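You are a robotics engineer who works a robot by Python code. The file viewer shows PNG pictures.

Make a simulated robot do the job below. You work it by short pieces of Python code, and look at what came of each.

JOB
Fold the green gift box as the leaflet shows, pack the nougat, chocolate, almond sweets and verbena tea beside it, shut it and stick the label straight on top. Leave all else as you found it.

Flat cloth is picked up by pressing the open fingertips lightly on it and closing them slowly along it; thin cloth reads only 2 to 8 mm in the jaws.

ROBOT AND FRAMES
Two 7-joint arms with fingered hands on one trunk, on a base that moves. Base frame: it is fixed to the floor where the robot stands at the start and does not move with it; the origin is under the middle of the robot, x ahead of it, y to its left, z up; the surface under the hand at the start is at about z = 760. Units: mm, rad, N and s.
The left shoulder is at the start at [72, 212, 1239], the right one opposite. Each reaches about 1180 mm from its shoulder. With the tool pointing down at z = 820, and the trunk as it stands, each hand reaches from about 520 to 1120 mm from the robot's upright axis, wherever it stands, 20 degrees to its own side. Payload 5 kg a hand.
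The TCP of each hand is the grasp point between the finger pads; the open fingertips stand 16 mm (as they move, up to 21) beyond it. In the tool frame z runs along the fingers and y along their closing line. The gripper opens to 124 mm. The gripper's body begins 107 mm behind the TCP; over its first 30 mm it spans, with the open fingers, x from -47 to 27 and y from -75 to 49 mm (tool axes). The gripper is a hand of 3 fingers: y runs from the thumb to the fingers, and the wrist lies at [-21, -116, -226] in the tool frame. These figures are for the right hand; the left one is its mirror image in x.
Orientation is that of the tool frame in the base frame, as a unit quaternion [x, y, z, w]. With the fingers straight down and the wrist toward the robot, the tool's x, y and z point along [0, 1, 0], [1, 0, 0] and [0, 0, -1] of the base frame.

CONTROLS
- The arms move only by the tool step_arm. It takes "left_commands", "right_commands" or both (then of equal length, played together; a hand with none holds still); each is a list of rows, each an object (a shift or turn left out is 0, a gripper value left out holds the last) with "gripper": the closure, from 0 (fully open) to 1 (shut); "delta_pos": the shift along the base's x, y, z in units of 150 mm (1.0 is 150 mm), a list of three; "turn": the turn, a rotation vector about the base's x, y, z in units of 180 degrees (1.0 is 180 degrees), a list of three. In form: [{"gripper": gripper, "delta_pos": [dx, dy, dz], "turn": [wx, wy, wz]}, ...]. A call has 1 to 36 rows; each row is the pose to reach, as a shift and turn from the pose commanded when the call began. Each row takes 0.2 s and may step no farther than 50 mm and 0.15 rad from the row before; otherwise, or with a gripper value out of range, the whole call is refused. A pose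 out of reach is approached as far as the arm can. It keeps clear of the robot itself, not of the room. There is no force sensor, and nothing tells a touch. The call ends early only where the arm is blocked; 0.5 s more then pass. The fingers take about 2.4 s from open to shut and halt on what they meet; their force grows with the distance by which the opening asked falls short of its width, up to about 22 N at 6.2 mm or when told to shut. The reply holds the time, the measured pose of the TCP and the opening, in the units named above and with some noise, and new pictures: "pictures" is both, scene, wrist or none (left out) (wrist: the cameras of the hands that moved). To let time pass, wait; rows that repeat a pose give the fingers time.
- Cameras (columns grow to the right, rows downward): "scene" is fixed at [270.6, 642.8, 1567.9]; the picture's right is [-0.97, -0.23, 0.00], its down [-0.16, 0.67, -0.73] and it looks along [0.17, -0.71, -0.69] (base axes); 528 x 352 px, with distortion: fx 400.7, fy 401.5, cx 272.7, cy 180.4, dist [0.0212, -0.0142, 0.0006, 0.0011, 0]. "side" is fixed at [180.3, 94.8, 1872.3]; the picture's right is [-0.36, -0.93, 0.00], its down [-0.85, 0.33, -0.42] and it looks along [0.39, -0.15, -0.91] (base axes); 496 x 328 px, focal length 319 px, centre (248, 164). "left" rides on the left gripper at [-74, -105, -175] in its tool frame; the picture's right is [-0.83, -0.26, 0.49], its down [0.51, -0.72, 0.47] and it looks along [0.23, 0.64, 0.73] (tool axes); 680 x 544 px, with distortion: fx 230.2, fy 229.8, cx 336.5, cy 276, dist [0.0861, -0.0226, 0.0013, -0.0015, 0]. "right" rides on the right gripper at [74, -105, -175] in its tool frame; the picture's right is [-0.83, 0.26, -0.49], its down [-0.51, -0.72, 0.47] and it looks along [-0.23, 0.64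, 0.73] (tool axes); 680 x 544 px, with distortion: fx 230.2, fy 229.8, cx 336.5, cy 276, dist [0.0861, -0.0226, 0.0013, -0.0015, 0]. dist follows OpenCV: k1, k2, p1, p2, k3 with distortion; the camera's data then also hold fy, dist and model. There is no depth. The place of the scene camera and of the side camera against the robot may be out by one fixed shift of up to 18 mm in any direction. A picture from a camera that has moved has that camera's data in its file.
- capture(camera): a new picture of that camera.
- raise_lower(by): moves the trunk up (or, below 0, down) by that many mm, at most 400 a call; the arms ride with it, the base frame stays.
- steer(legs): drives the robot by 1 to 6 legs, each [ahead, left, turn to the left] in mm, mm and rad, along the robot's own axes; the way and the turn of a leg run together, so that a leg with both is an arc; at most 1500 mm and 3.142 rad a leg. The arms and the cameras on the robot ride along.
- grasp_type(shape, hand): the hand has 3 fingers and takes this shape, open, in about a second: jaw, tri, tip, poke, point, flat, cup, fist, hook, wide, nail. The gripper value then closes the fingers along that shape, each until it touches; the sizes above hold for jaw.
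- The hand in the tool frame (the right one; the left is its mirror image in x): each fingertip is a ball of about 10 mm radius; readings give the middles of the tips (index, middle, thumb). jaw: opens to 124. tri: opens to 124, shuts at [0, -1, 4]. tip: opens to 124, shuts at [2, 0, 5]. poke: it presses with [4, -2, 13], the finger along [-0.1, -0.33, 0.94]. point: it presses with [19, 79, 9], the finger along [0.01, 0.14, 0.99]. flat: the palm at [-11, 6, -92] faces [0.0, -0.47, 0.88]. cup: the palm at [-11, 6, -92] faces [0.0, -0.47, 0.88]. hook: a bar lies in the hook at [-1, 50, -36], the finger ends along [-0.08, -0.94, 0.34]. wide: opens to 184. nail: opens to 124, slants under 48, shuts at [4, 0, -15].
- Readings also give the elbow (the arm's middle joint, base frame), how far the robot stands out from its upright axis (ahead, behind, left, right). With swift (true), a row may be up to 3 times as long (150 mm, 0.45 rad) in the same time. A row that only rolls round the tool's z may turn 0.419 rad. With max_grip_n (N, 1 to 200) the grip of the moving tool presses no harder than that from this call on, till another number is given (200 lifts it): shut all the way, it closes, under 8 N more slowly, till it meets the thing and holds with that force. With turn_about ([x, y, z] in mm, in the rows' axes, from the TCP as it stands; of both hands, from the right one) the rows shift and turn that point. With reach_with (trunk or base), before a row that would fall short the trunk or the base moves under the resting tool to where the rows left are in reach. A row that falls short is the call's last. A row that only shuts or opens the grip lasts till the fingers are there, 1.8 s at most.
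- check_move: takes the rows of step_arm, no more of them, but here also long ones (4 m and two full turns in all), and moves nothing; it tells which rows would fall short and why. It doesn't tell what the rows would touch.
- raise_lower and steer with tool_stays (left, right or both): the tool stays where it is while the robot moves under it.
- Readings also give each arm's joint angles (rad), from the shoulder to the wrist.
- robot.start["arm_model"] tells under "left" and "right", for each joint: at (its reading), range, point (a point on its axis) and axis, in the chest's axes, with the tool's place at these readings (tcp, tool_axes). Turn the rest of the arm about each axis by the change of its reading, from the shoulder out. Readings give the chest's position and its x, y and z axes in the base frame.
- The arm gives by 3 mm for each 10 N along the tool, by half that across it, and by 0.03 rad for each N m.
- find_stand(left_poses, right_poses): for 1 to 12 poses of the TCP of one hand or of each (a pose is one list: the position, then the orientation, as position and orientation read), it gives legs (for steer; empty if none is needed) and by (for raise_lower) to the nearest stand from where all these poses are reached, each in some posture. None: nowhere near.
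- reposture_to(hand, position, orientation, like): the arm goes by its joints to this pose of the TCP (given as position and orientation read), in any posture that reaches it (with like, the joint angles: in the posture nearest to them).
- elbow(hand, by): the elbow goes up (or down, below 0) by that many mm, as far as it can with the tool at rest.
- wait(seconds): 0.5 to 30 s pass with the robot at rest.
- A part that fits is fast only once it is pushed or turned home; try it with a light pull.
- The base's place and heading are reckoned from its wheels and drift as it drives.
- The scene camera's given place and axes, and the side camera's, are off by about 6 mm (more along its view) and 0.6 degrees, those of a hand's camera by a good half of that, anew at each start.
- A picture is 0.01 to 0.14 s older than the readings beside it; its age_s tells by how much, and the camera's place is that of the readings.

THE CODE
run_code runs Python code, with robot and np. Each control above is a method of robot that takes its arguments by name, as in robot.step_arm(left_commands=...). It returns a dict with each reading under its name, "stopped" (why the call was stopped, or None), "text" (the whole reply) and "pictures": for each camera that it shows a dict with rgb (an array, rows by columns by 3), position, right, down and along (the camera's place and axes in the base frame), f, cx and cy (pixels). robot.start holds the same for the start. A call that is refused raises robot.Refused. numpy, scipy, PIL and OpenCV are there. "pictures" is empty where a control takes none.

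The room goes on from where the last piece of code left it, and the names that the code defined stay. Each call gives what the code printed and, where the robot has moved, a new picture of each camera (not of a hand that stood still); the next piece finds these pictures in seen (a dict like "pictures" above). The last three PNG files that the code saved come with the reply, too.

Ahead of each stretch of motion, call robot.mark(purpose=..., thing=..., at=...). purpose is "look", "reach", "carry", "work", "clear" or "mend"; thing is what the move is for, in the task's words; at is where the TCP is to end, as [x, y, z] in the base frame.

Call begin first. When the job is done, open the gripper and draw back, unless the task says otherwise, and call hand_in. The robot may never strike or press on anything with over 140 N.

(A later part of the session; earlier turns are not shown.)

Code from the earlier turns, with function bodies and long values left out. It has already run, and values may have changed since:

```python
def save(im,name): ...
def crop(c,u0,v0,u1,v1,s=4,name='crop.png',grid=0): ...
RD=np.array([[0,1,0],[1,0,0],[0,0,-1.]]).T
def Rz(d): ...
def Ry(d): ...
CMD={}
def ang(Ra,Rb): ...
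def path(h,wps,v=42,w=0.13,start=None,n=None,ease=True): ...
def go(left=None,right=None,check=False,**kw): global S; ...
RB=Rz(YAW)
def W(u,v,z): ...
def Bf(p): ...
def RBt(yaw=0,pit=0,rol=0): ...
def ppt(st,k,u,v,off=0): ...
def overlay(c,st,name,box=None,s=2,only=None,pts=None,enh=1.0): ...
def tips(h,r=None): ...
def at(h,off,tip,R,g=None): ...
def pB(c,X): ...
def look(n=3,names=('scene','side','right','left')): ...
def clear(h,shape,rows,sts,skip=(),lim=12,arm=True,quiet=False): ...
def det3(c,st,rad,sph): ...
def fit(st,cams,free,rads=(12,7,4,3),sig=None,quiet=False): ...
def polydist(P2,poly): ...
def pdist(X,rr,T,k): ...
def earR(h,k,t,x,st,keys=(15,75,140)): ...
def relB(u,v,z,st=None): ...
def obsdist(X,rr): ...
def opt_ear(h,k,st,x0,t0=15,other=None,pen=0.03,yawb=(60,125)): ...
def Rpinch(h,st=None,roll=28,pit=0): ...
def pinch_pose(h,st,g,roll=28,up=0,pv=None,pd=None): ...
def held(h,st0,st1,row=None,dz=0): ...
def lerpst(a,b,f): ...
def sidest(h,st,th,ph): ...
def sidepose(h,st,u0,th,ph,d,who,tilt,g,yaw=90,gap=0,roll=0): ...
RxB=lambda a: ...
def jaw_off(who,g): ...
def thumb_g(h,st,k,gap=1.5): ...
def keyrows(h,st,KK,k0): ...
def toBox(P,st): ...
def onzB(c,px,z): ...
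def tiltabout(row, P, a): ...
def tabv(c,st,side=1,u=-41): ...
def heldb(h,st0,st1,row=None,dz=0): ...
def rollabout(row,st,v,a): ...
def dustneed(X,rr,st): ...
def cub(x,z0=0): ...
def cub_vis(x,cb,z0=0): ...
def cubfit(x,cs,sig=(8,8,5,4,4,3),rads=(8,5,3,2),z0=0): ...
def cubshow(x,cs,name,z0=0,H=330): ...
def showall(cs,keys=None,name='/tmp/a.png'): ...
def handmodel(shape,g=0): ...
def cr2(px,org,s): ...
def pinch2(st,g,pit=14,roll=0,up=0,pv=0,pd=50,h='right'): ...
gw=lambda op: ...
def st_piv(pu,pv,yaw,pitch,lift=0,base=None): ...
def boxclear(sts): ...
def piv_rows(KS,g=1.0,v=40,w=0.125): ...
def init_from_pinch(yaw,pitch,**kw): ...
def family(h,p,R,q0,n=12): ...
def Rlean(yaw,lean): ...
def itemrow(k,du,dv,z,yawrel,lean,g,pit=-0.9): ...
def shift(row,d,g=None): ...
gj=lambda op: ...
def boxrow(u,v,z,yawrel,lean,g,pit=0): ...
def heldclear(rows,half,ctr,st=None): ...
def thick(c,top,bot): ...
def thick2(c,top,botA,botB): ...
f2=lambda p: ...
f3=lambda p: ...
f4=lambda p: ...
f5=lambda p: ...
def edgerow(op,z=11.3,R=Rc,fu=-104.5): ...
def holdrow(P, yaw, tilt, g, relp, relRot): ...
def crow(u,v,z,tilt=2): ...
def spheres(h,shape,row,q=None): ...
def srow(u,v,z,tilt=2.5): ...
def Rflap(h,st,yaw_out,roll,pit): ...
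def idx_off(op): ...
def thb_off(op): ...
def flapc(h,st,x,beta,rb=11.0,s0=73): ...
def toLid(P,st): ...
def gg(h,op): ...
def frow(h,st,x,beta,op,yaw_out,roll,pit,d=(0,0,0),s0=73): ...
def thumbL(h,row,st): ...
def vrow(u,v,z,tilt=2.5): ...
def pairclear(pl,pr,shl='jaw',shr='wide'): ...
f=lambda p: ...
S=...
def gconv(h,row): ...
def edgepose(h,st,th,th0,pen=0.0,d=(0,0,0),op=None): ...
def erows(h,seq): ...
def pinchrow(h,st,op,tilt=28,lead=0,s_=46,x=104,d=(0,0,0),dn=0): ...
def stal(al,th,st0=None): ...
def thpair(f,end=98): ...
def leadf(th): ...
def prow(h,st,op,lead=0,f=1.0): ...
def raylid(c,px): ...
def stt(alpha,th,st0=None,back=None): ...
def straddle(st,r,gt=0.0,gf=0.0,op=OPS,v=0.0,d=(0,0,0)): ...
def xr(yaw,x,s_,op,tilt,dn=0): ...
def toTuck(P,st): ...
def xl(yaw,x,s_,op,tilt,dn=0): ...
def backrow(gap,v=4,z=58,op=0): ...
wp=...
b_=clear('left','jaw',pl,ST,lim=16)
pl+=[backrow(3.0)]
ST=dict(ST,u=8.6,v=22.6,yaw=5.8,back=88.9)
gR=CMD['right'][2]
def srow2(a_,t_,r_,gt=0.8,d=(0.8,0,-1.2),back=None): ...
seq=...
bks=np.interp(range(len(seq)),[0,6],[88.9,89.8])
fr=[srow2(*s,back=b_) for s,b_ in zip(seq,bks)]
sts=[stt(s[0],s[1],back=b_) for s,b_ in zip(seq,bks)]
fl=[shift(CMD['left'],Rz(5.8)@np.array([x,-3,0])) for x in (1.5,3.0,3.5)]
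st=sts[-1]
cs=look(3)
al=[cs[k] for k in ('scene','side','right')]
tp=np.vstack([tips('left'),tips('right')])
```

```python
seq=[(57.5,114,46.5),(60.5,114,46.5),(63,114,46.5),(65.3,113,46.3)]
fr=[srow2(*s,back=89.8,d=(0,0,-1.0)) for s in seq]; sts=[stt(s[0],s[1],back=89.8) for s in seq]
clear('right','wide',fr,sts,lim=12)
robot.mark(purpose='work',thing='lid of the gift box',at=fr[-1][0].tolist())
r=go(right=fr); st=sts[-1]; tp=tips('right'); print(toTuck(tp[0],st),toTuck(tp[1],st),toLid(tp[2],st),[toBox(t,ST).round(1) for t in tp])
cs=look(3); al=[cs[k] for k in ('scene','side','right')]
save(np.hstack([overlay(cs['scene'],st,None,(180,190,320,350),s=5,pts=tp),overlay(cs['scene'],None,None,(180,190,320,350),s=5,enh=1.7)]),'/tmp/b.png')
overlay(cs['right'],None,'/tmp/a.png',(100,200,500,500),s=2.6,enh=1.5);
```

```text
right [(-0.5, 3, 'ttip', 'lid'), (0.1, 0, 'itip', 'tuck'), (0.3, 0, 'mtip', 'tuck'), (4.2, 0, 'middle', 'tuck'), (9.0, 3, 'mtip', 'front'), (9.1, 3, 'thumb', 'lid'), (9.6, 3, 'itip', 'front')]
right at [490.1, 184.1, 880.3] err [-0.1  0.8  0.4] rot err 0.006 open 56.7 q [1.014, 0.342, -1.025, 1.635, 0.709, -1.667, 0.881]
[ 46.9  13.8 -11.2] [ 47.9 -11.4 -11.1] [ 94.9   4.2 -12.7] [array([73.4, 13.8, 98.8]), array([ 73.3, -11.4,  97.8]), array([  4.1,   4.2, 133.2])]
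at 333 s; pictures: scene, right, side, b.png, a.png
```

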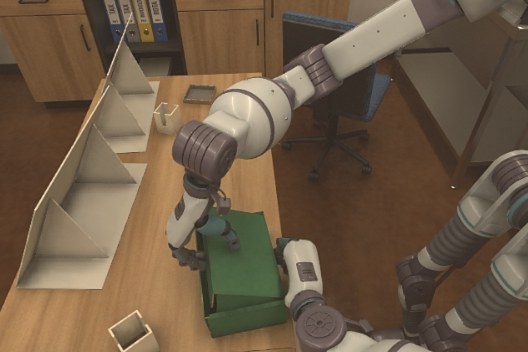

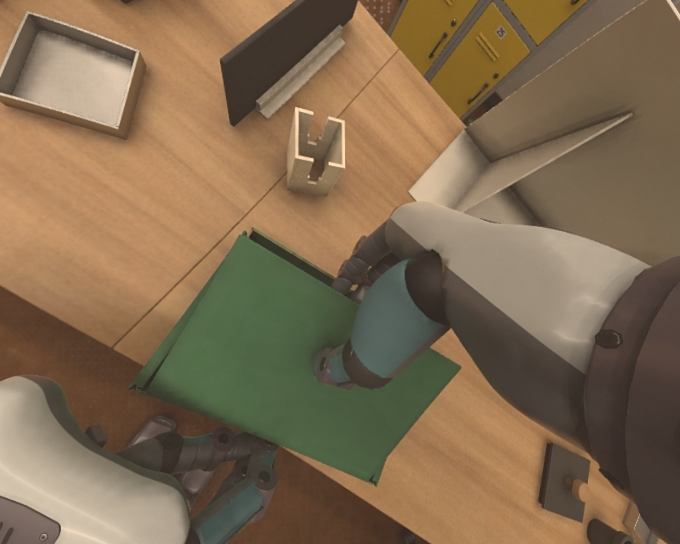

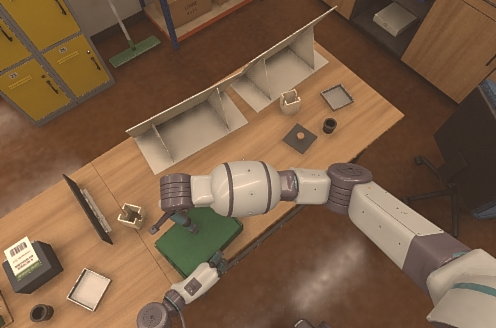

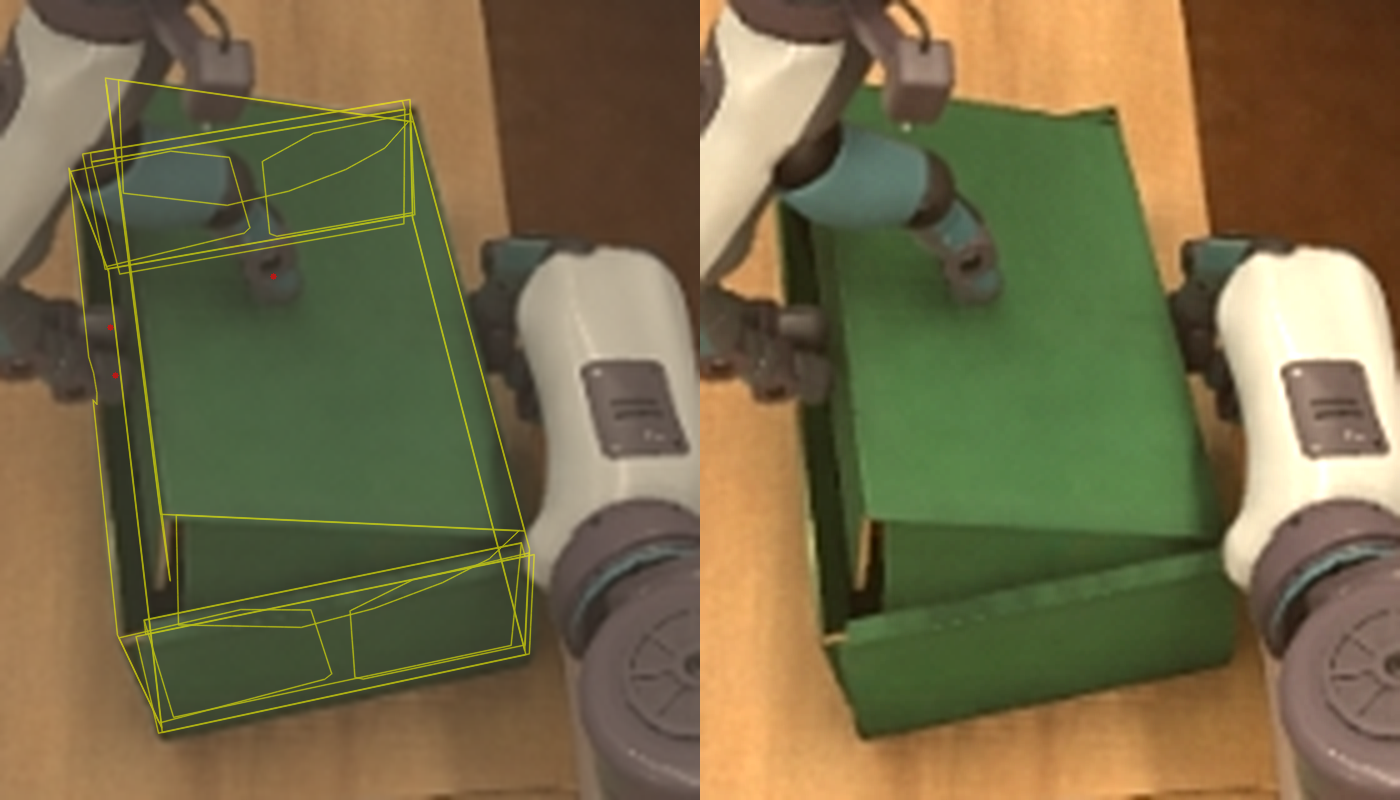

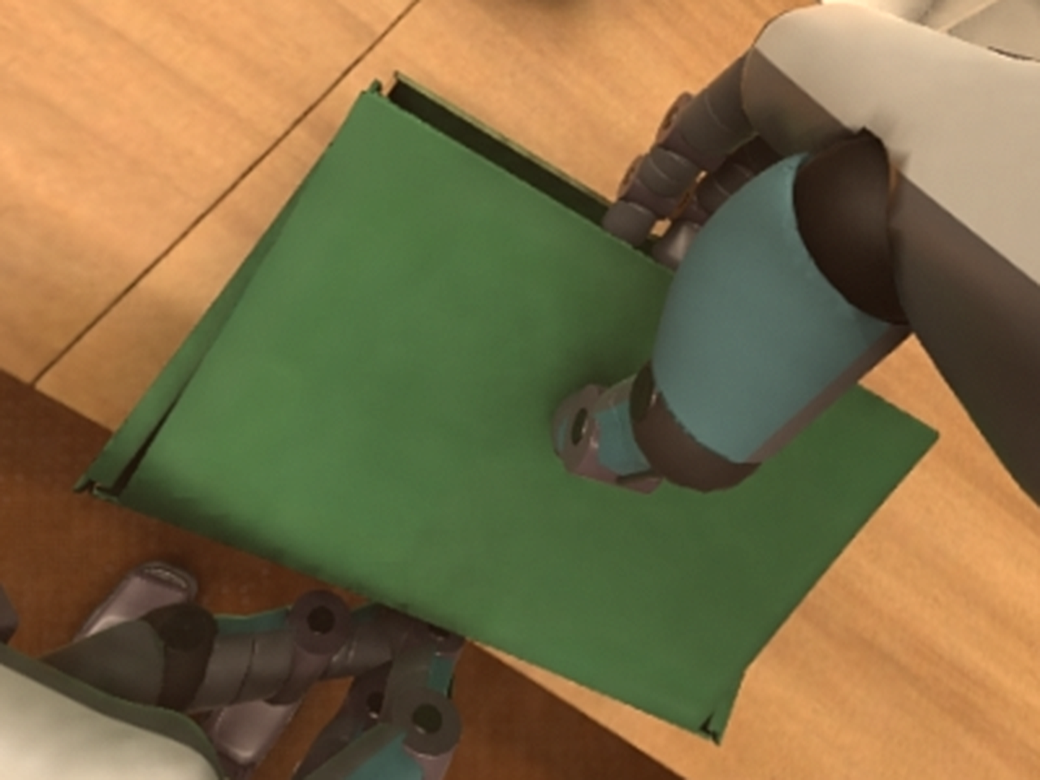

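```python
cams=look()
st=stt(65,109,back=89.8)
print(tips('right').round(1), [toBox(t,st).round(1) for t in tips('right')], [toLid(t,st).round(1) for t in tips('right')])
a=overlay(cams['right'],st,None,s=1.5)
b=crop(cams['right'],0,0,680,544,1.5,None)
save(b,'r.png')
save(crop(cams['left'],0,0,680,544,1.5,None),'l.png')
sc=cams['scene']; sd=cams['side']
print(pB(sc,np.array([[8.6,22.6,60]])),pB(sd,np.array([[8.6,22.6,60]])))
save(np.vstack([crop(sc,0,0,528,352,2,None)[:, :992],crop(sd,0,0,496,328,2,None)]),'f.png')
```

```text
[[ 80.2  43.8  99.9]
 [ 82.7  18.7  98.9]
 [ 12.2  27.2 134.3]] [array([73.4, 13.8, 98.8]), array([ 73.3, -11.4,  97.8]), array([  4.1,   4.2, 133.2])] [array([143.2,  13.8,  48.3]), array([142.7, -11.4,  49.2]), array([ 94.9,   4.2, -12.2])]
[[238.1 263.8]] [[199.8 235.3]]
at 333 s; pictures: r.png, l.png, f.png
```

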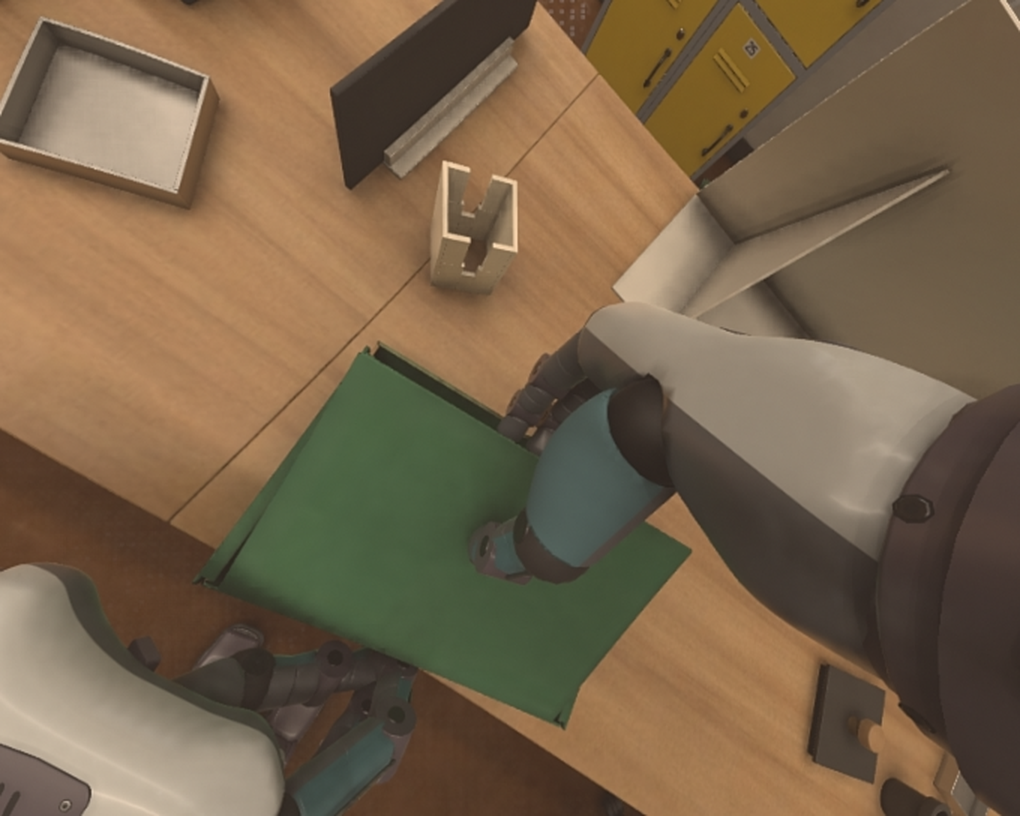

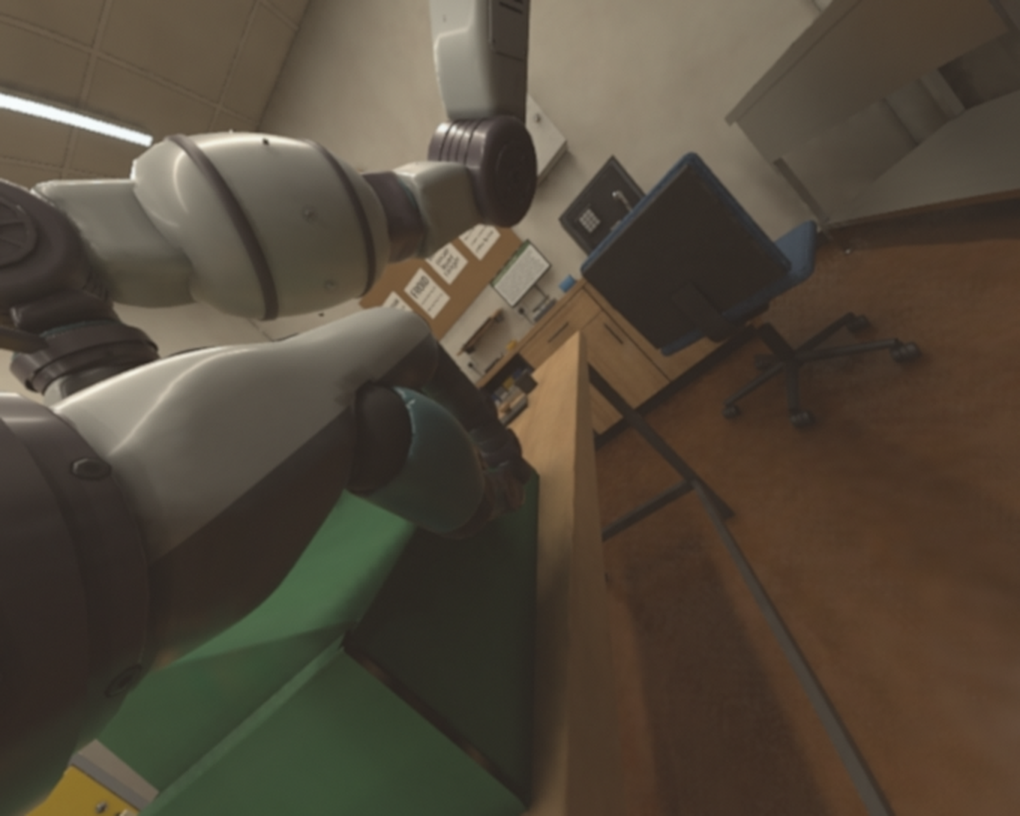

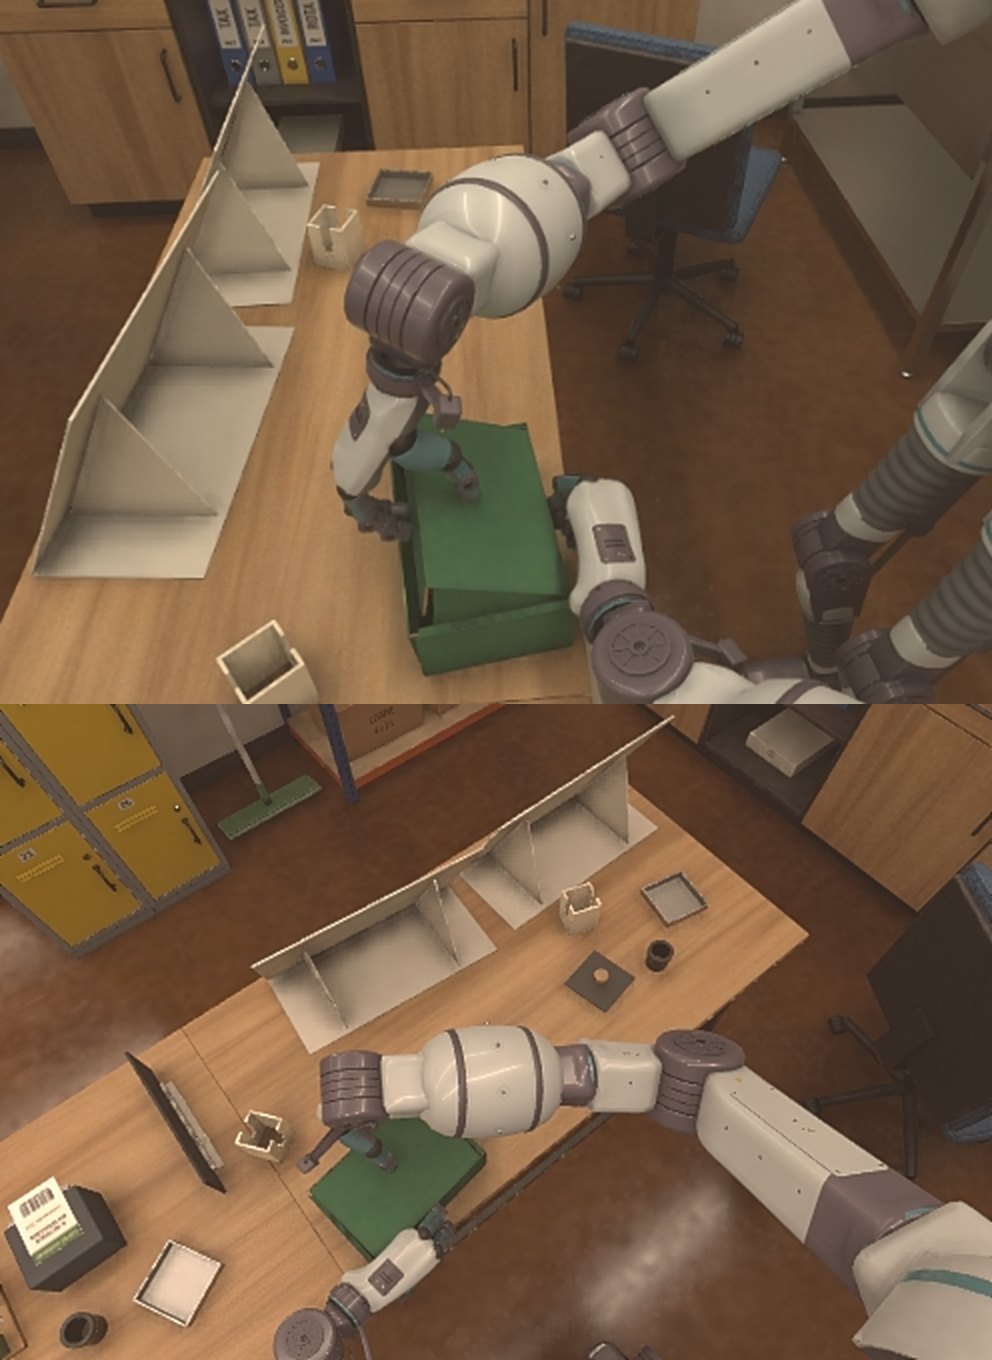

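```python
def lidrow(a,pit,x=95,v=4,off=-11.8):
    return at('right',thb_off(56.5),ppt(stt(a,109,back=89.8),'lid',-158.5-x,v,off),RBt(5.8,pit),gR)
print(Bf(CMD['right'][0]),Bf(lidrow(65,30)[0]), ang(CMD['right'][1],lidrow(65,30)[1]))
def tuckang(a):
    # tuck tip against inside of front wall
    best=None
    for th in np.arange(80,125,0.25):
        p=toBox(ppt(stt(a,th,back=89.8),'tuck',-384,0,0),ST)
        if best is None or abs(p[0]-76)<best[0]: best=(abs(p[0]-76),th,p)
    return best[1]
seq=[(67,24),(70,16),(75,8),(80,2)]
rows=[lidrow(a,p) for a,p in seq]
for (a,p),r in zip(seq,rows):
    st=stt(a,tuckang(a),back=89.8)
    f=Bf(r[0]+r[1]@np.array(jaw_off('f',gj(56.5))))
    print(a,p,tuckang(a),toBox(f,st).round(1),toTuck(f,st).round(1),toBox(ppt(st,'tuck',-384,0,0),st).round(1))
clear('right','wide',rows,[stt(a,tuckang(a),back=89.8) for a,p in seq])
pl=path('right',rows,v=40,w=0.3)
print(len(pl)); go(right=pl,check=True)
```

```text
[ 49.4  30.3 119.9] [ 47.5  30.6 117.3] 0.08277895516431506
67 24 102.5 [75.3  0.5 97.4] [45.4  0.5 -4.5] [76.2 -0.  68.4]
70 16 102.0 [ 81.6   0.5 102.9] [ 32.8   0.5 -11.6] [75.9 -0.  60.5]
75 8 100.0 [ 87.5   0.5 105.7] [ 17.    0.5 -16.5] [76.  -0.  47.5]
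80 2 97.25 [ 91.2   0.5 105.8] [  3.4   0.5 -18.6] [76.   0.  34.4]
right [(-6.6, 0, 'itip', 'tuck'), (-6.5, 0, 'mtip', 'tuck'), (-1.7, 0, 'middle', 'tuck'), (-0.4, 0, 'ttip', 'lid'), (7.2, 0, 'mtip', 'front'), (7.8, 0, 'itip', 'front'), (7.8, 3, 'itip', 'lid'), (7.9, 0, 'index', 'tuck'), (8.3, 3, 'mtip', 'lid'), (9.6, 3, 'middle', 'lid'), (9.8, 0, 'thumb', 'lid'), (11.7, 0, 'middle', 'front')]
5
every row is in reach
right fingertips at the last pose, as now bent (base frame): [[530.0, 213.0, 867.0], [541.0, 190.0, 867.0], [464.0, 171.0, 872.0]]
at 333 s; pictures: scene, side
```

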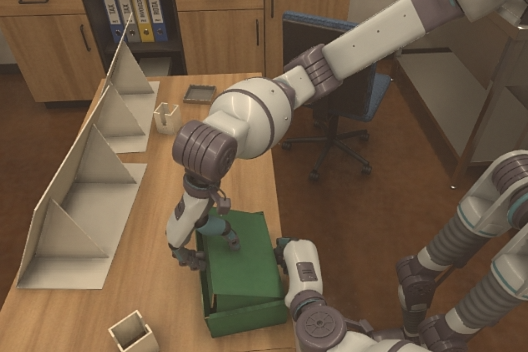

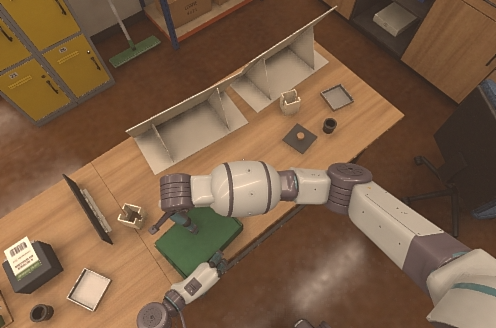

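```python
seq=[(66.5,20),(70,13),(75,6),(80,1)]
rows=[lidrow(a,p) for a,p in seq]
clear('right','wide',rows,[stt(a,tuckang(a),back=89.8) for a,p in seq])
pl=path('right',rows,v=25,w=0.25)
print(len(pl))
robot.mark(purpose='work',thing='shut the lid of the gift box',at=rows[-1][0].tolist())
r=go(right=pl)
cams=look()
st=stt(80,97,back=89.8)
print([toBox(t,st).round(1) for t in tips('right')],[toBox(t,st).round(1) for t in tips('left')])
save(overlay(cams['right'],st,None,box=(60,160,540,520),s=2),'r.png')
save(overlay(cams['left'],st,None,box=(60,240,440,544),s=2.5),'l.png')
save(np.hstack([overlay(cams['scene'],st,None,box=(160,190,310,350),s=4),crop(cams['scene'],160,190,310,350,4,None)]),'f.png')
```

```text
right [(-3.8, 0, 'itip', 'tuck'), (-3.6, 0, 'mtip', 'tuck'), (-0.4, 0, 'ttip', 'lid'), (0.8, 0, 'middle', 'tuck'), (7.7, 3, 'itip', 'lid'), (8.2, 3, 'mtip', 'lid'), (9.6, 0, 'index', 'tuck'), (9.9, 3, 'middle', 'lid'), (10.3, 0, 'thumb', 'lid'), (11.6, 0, 'mtip', 'front')]
3
right at [500.9, 187.7, 875.9] err [-0.1 -1.3  2.2] rot err 0.014 open 56.2 q [0.93, 0.438, -1.105, 1.847, 0.332, -1.45, 1.023]
[array([ 90.2,  12.3, 108.9]), array([ 90.5, -12.9, 107.9]), array([ 11.4,   3.1, 112.1])] [array([-113.6,    2.4,   53.7]), array([-90.3,   7.9,  59.5]), array([-103.8,   13.3,   51.6])]
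at 334 s; pictures: scene, right, side, r.png, l.png, f.png
```

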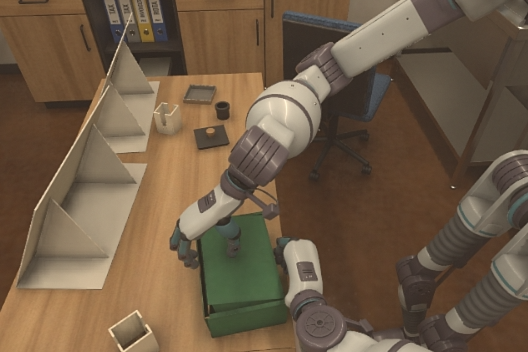

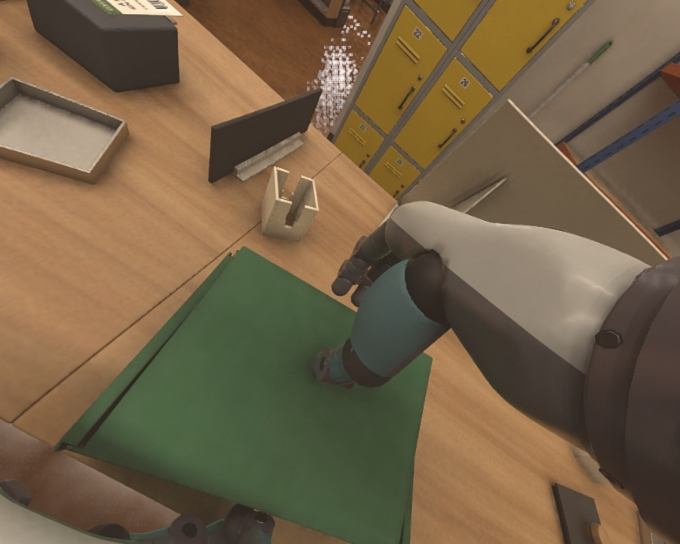

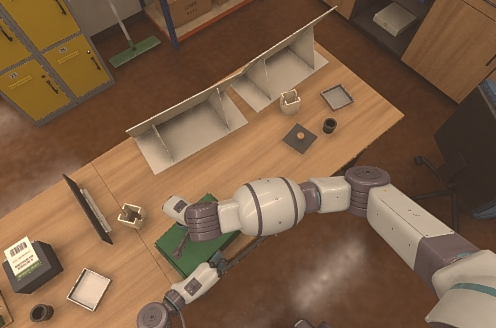

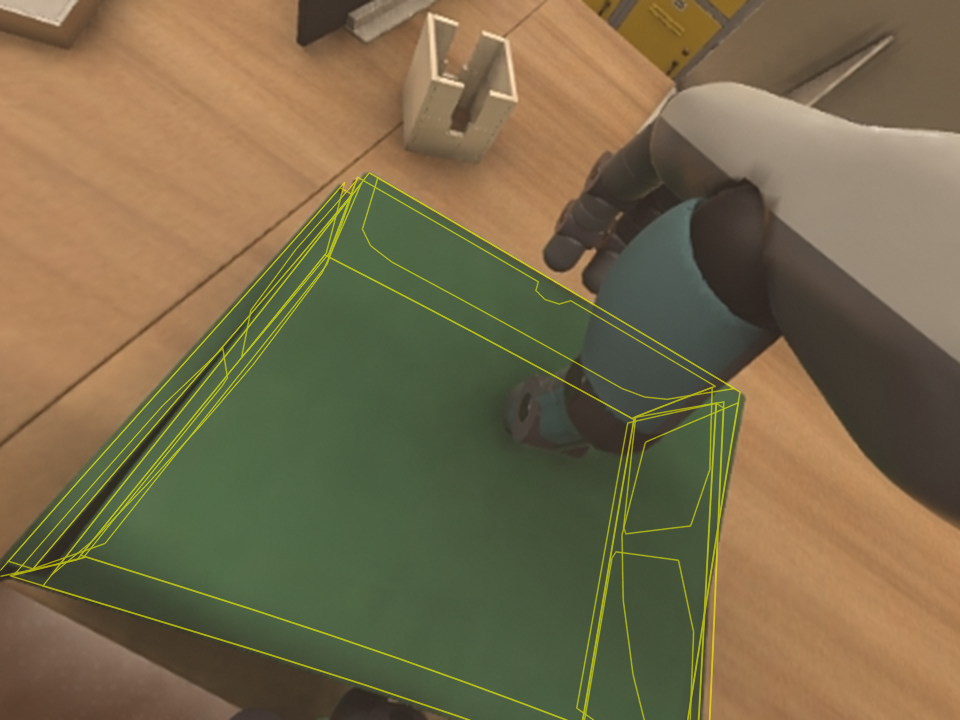

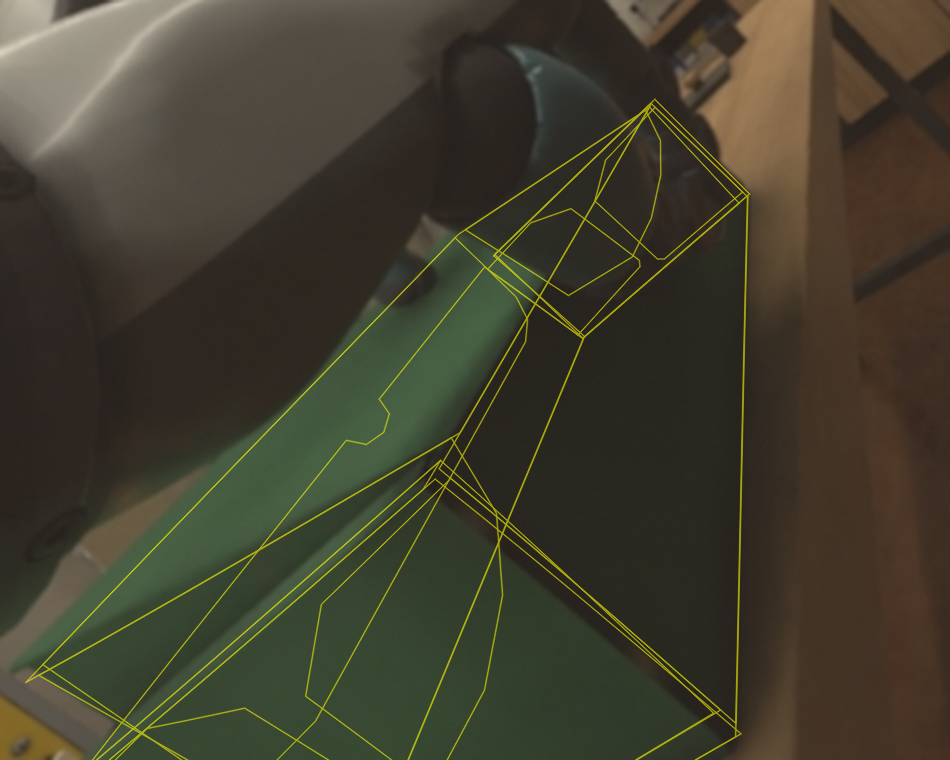

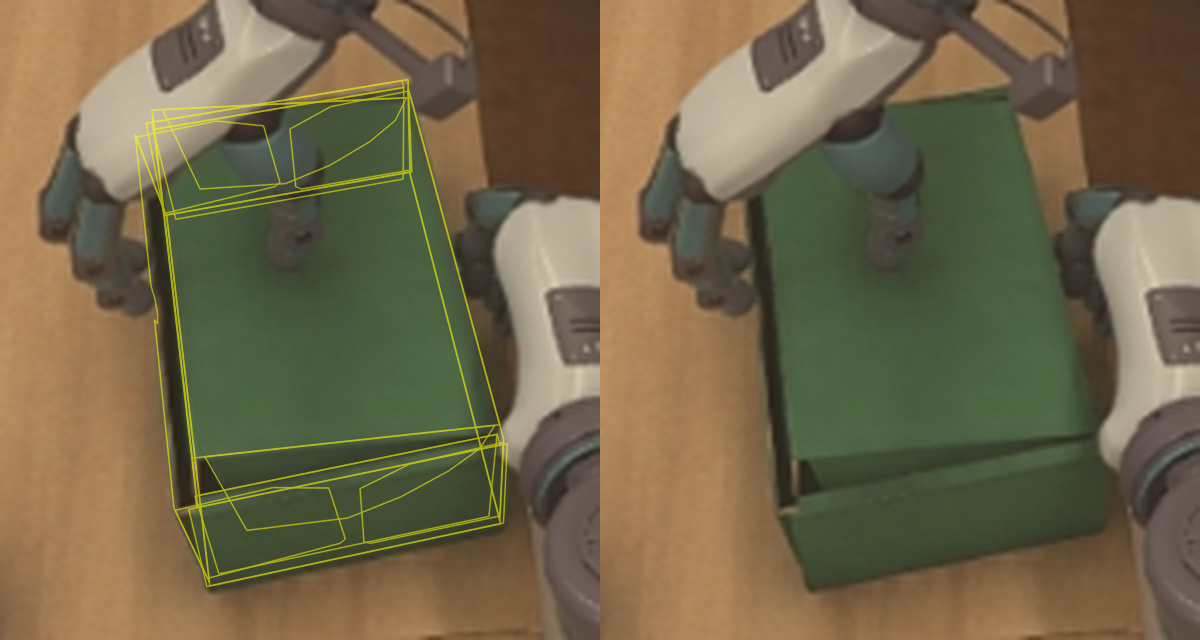

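```python
seq=[(85,-2),(89,-4),(92.5,-5)]
rows=[lidrow(a,p) for a,p in seq]
clear('right','wide',rows,[stt(a,90,back=89.8) for a,p in seq])
pl=path('right',rows,v=20,w=0.2)
print(len(pl))
robot.mark(purpose='work',thing='shut the lid of the gift box',at=rows[-1][0].tolist())
r=go(right=pl)
cams=look()
st=stt(91,90,back=89.8)
print([toBox(t,st).round(1) for t in tips('right')],[toBox(t,st).round(1) for t in tips('left')])
save(crop(cams['right'],0,160,540,544,2,None),'r.png')
save(overlay(cams['left'],st,None,box=(60,240,440,544),s=2.5),'l.png')
save(np.hstack([overlay(cams['scene'],st,None,box=(160,190,310,350),s=4),crop(cams['scene'],160,190,310,350,4,None)]),'f.png')
```

```text
right [(-0.4, 1, 'ttip', 'lid'), (6.0, 2, 'itip', 'front'), (6.0, 2, 'mtip', 'front'), (9.7, 0, 'itip', 'lid'), (9.7, 0, 'itip', 'tuck'), (10.0, 0, 'mtip', 'lid'), (10.0, 0, 'mtip', 'tuck')]
1
right at [501.3, 189.5, 860.1] err [-2.8 -1.   2.8] rot err 0.011 open 55.0 q [0.887, 0.454, -1.131, 1.862, 0.19, -1.37, 1.066]
[array([91.8, 13.8, 97.2]), array([ 92.2, -11.4,  96.3]), array([17.8,  3.6, 92.9])] [array([-111.1,    3.4,   54.7]), array([-87.7,   8.8,  60.4]), array([-101.3,   14.3,   52.6])]
at 335 s; pictures: scene, right, side, r.png, l.png, f.png
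```

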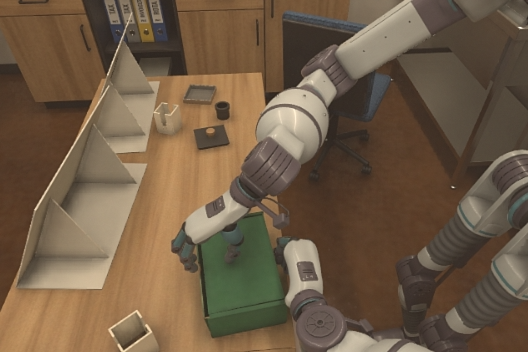

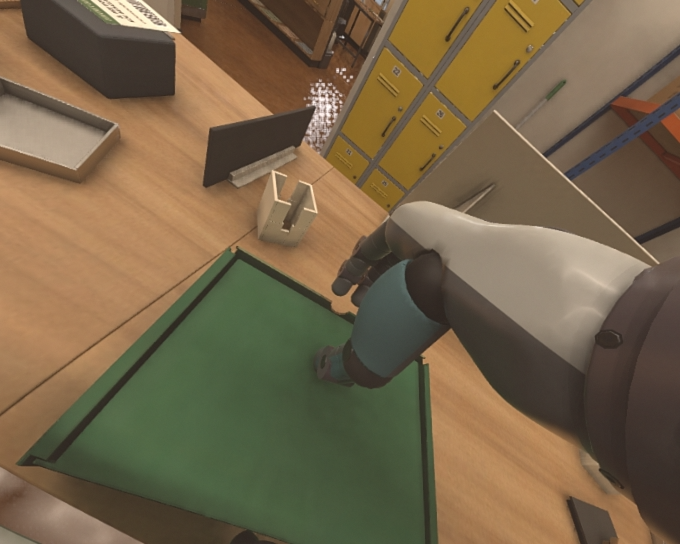

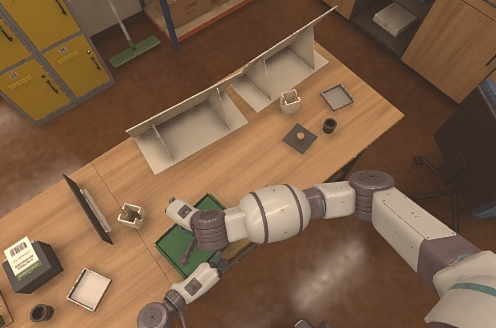

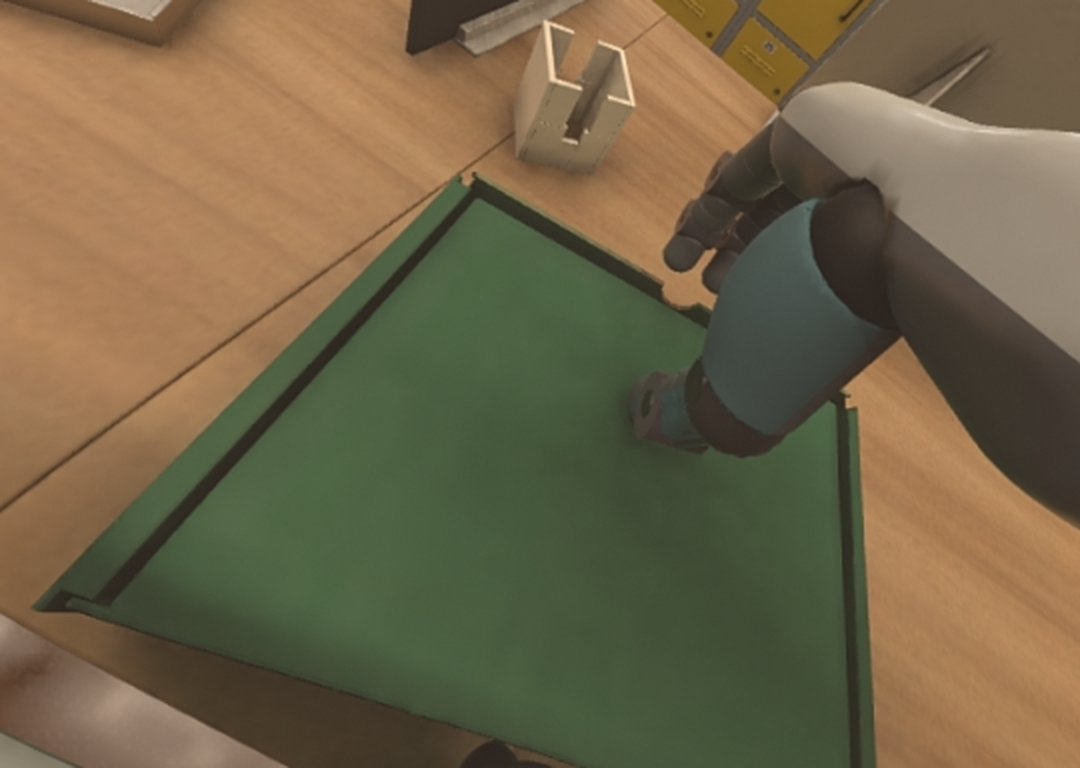

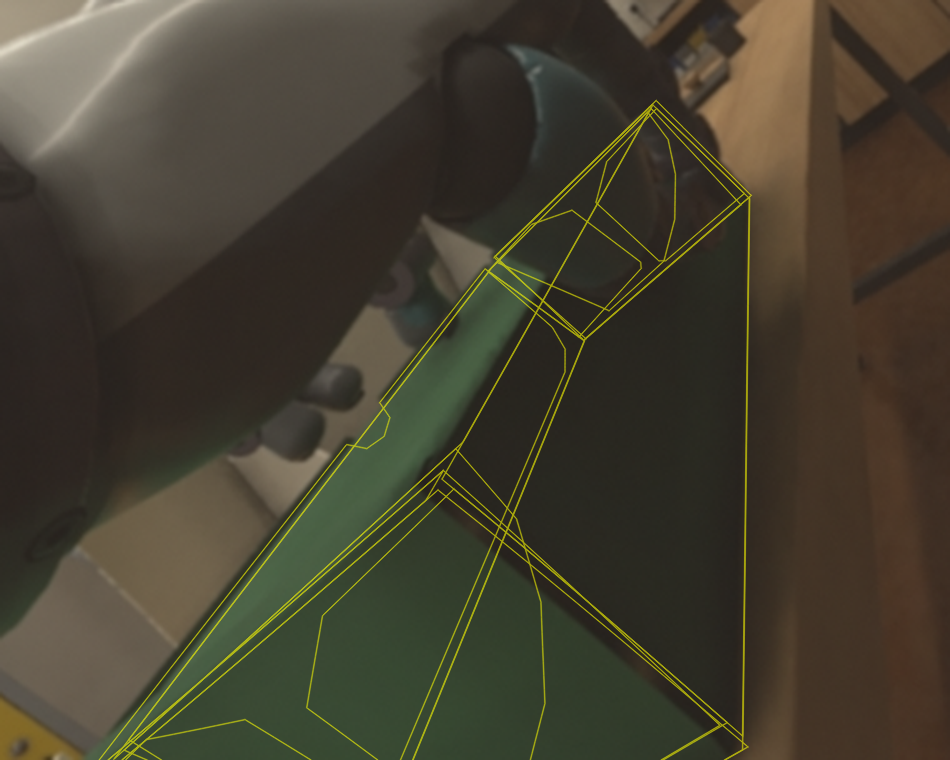

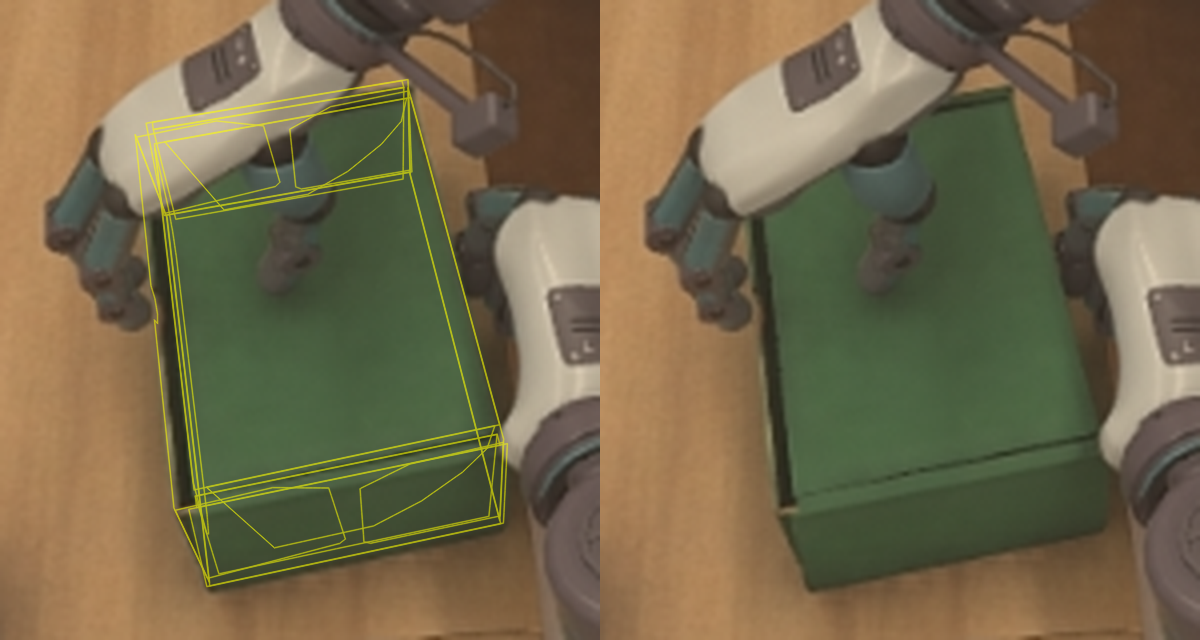

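```python
rr=[shift(CMD['right'],(0,0,20)),shift(CMD['right'],(-10,-10,90))]
ll=[shift(CMD['left'],(-18,0,5)),shift(CMD['left'],(-25,10,20))]
st=stt(90,90,back=89.8)
pr=path('right',rr,v=90,w=0.4); pl=path('left',ll,n=len(pr))
print(len(pr),len(pl))
clear('right','wide',pr,st); clear('left','jaw',pl,st); print(pairclear(pl,pr))
robot.mark(purpose='clear',thing='gift box lid',at=rr[-1][0].tolist())
r=go(left=pl,right=pr)
cams=look()
save(crop(cams['right'],0,0,680,544,1.6,None),'r.png')
save(overlay(cams['left'],st,None,box=(60,240,440,544),s=2.5),'l.png')
save(np.hstack([overlay(cams['scene'],st,None,box=(160,190,310,350),s=4),crop(cams['scene'],160,190,310,350,4,None)]),'f.png')
```

```text
3 3
right []
left []
pair (101, 0, 'middle', 'thumb') [ 0.6  0.9 -1.1  1.9  2.4 -0.5 -1.9] [ 0.9  0.5 -1.1  2.   0.3 -1.5  1.1]
None
left at [329.4, 129.3, 834.5] err [-0.9 -0.4  2. ] rot err 0.009 open 0.2 q [0.613, 0.949, -1.103, 1.913, 2.375, -0.475, -1.916]
right at [496.8, 175.2, 946.0] err [-1.3 -2.5 -1.3] rot err 0.007 open 55.5 q [0.956, 0.483, -1.077, 2.002, 0.281, -1.518, 1.047]
at 336 s; pictures: scene, right, left, side, r.png, l.png, f.png
```

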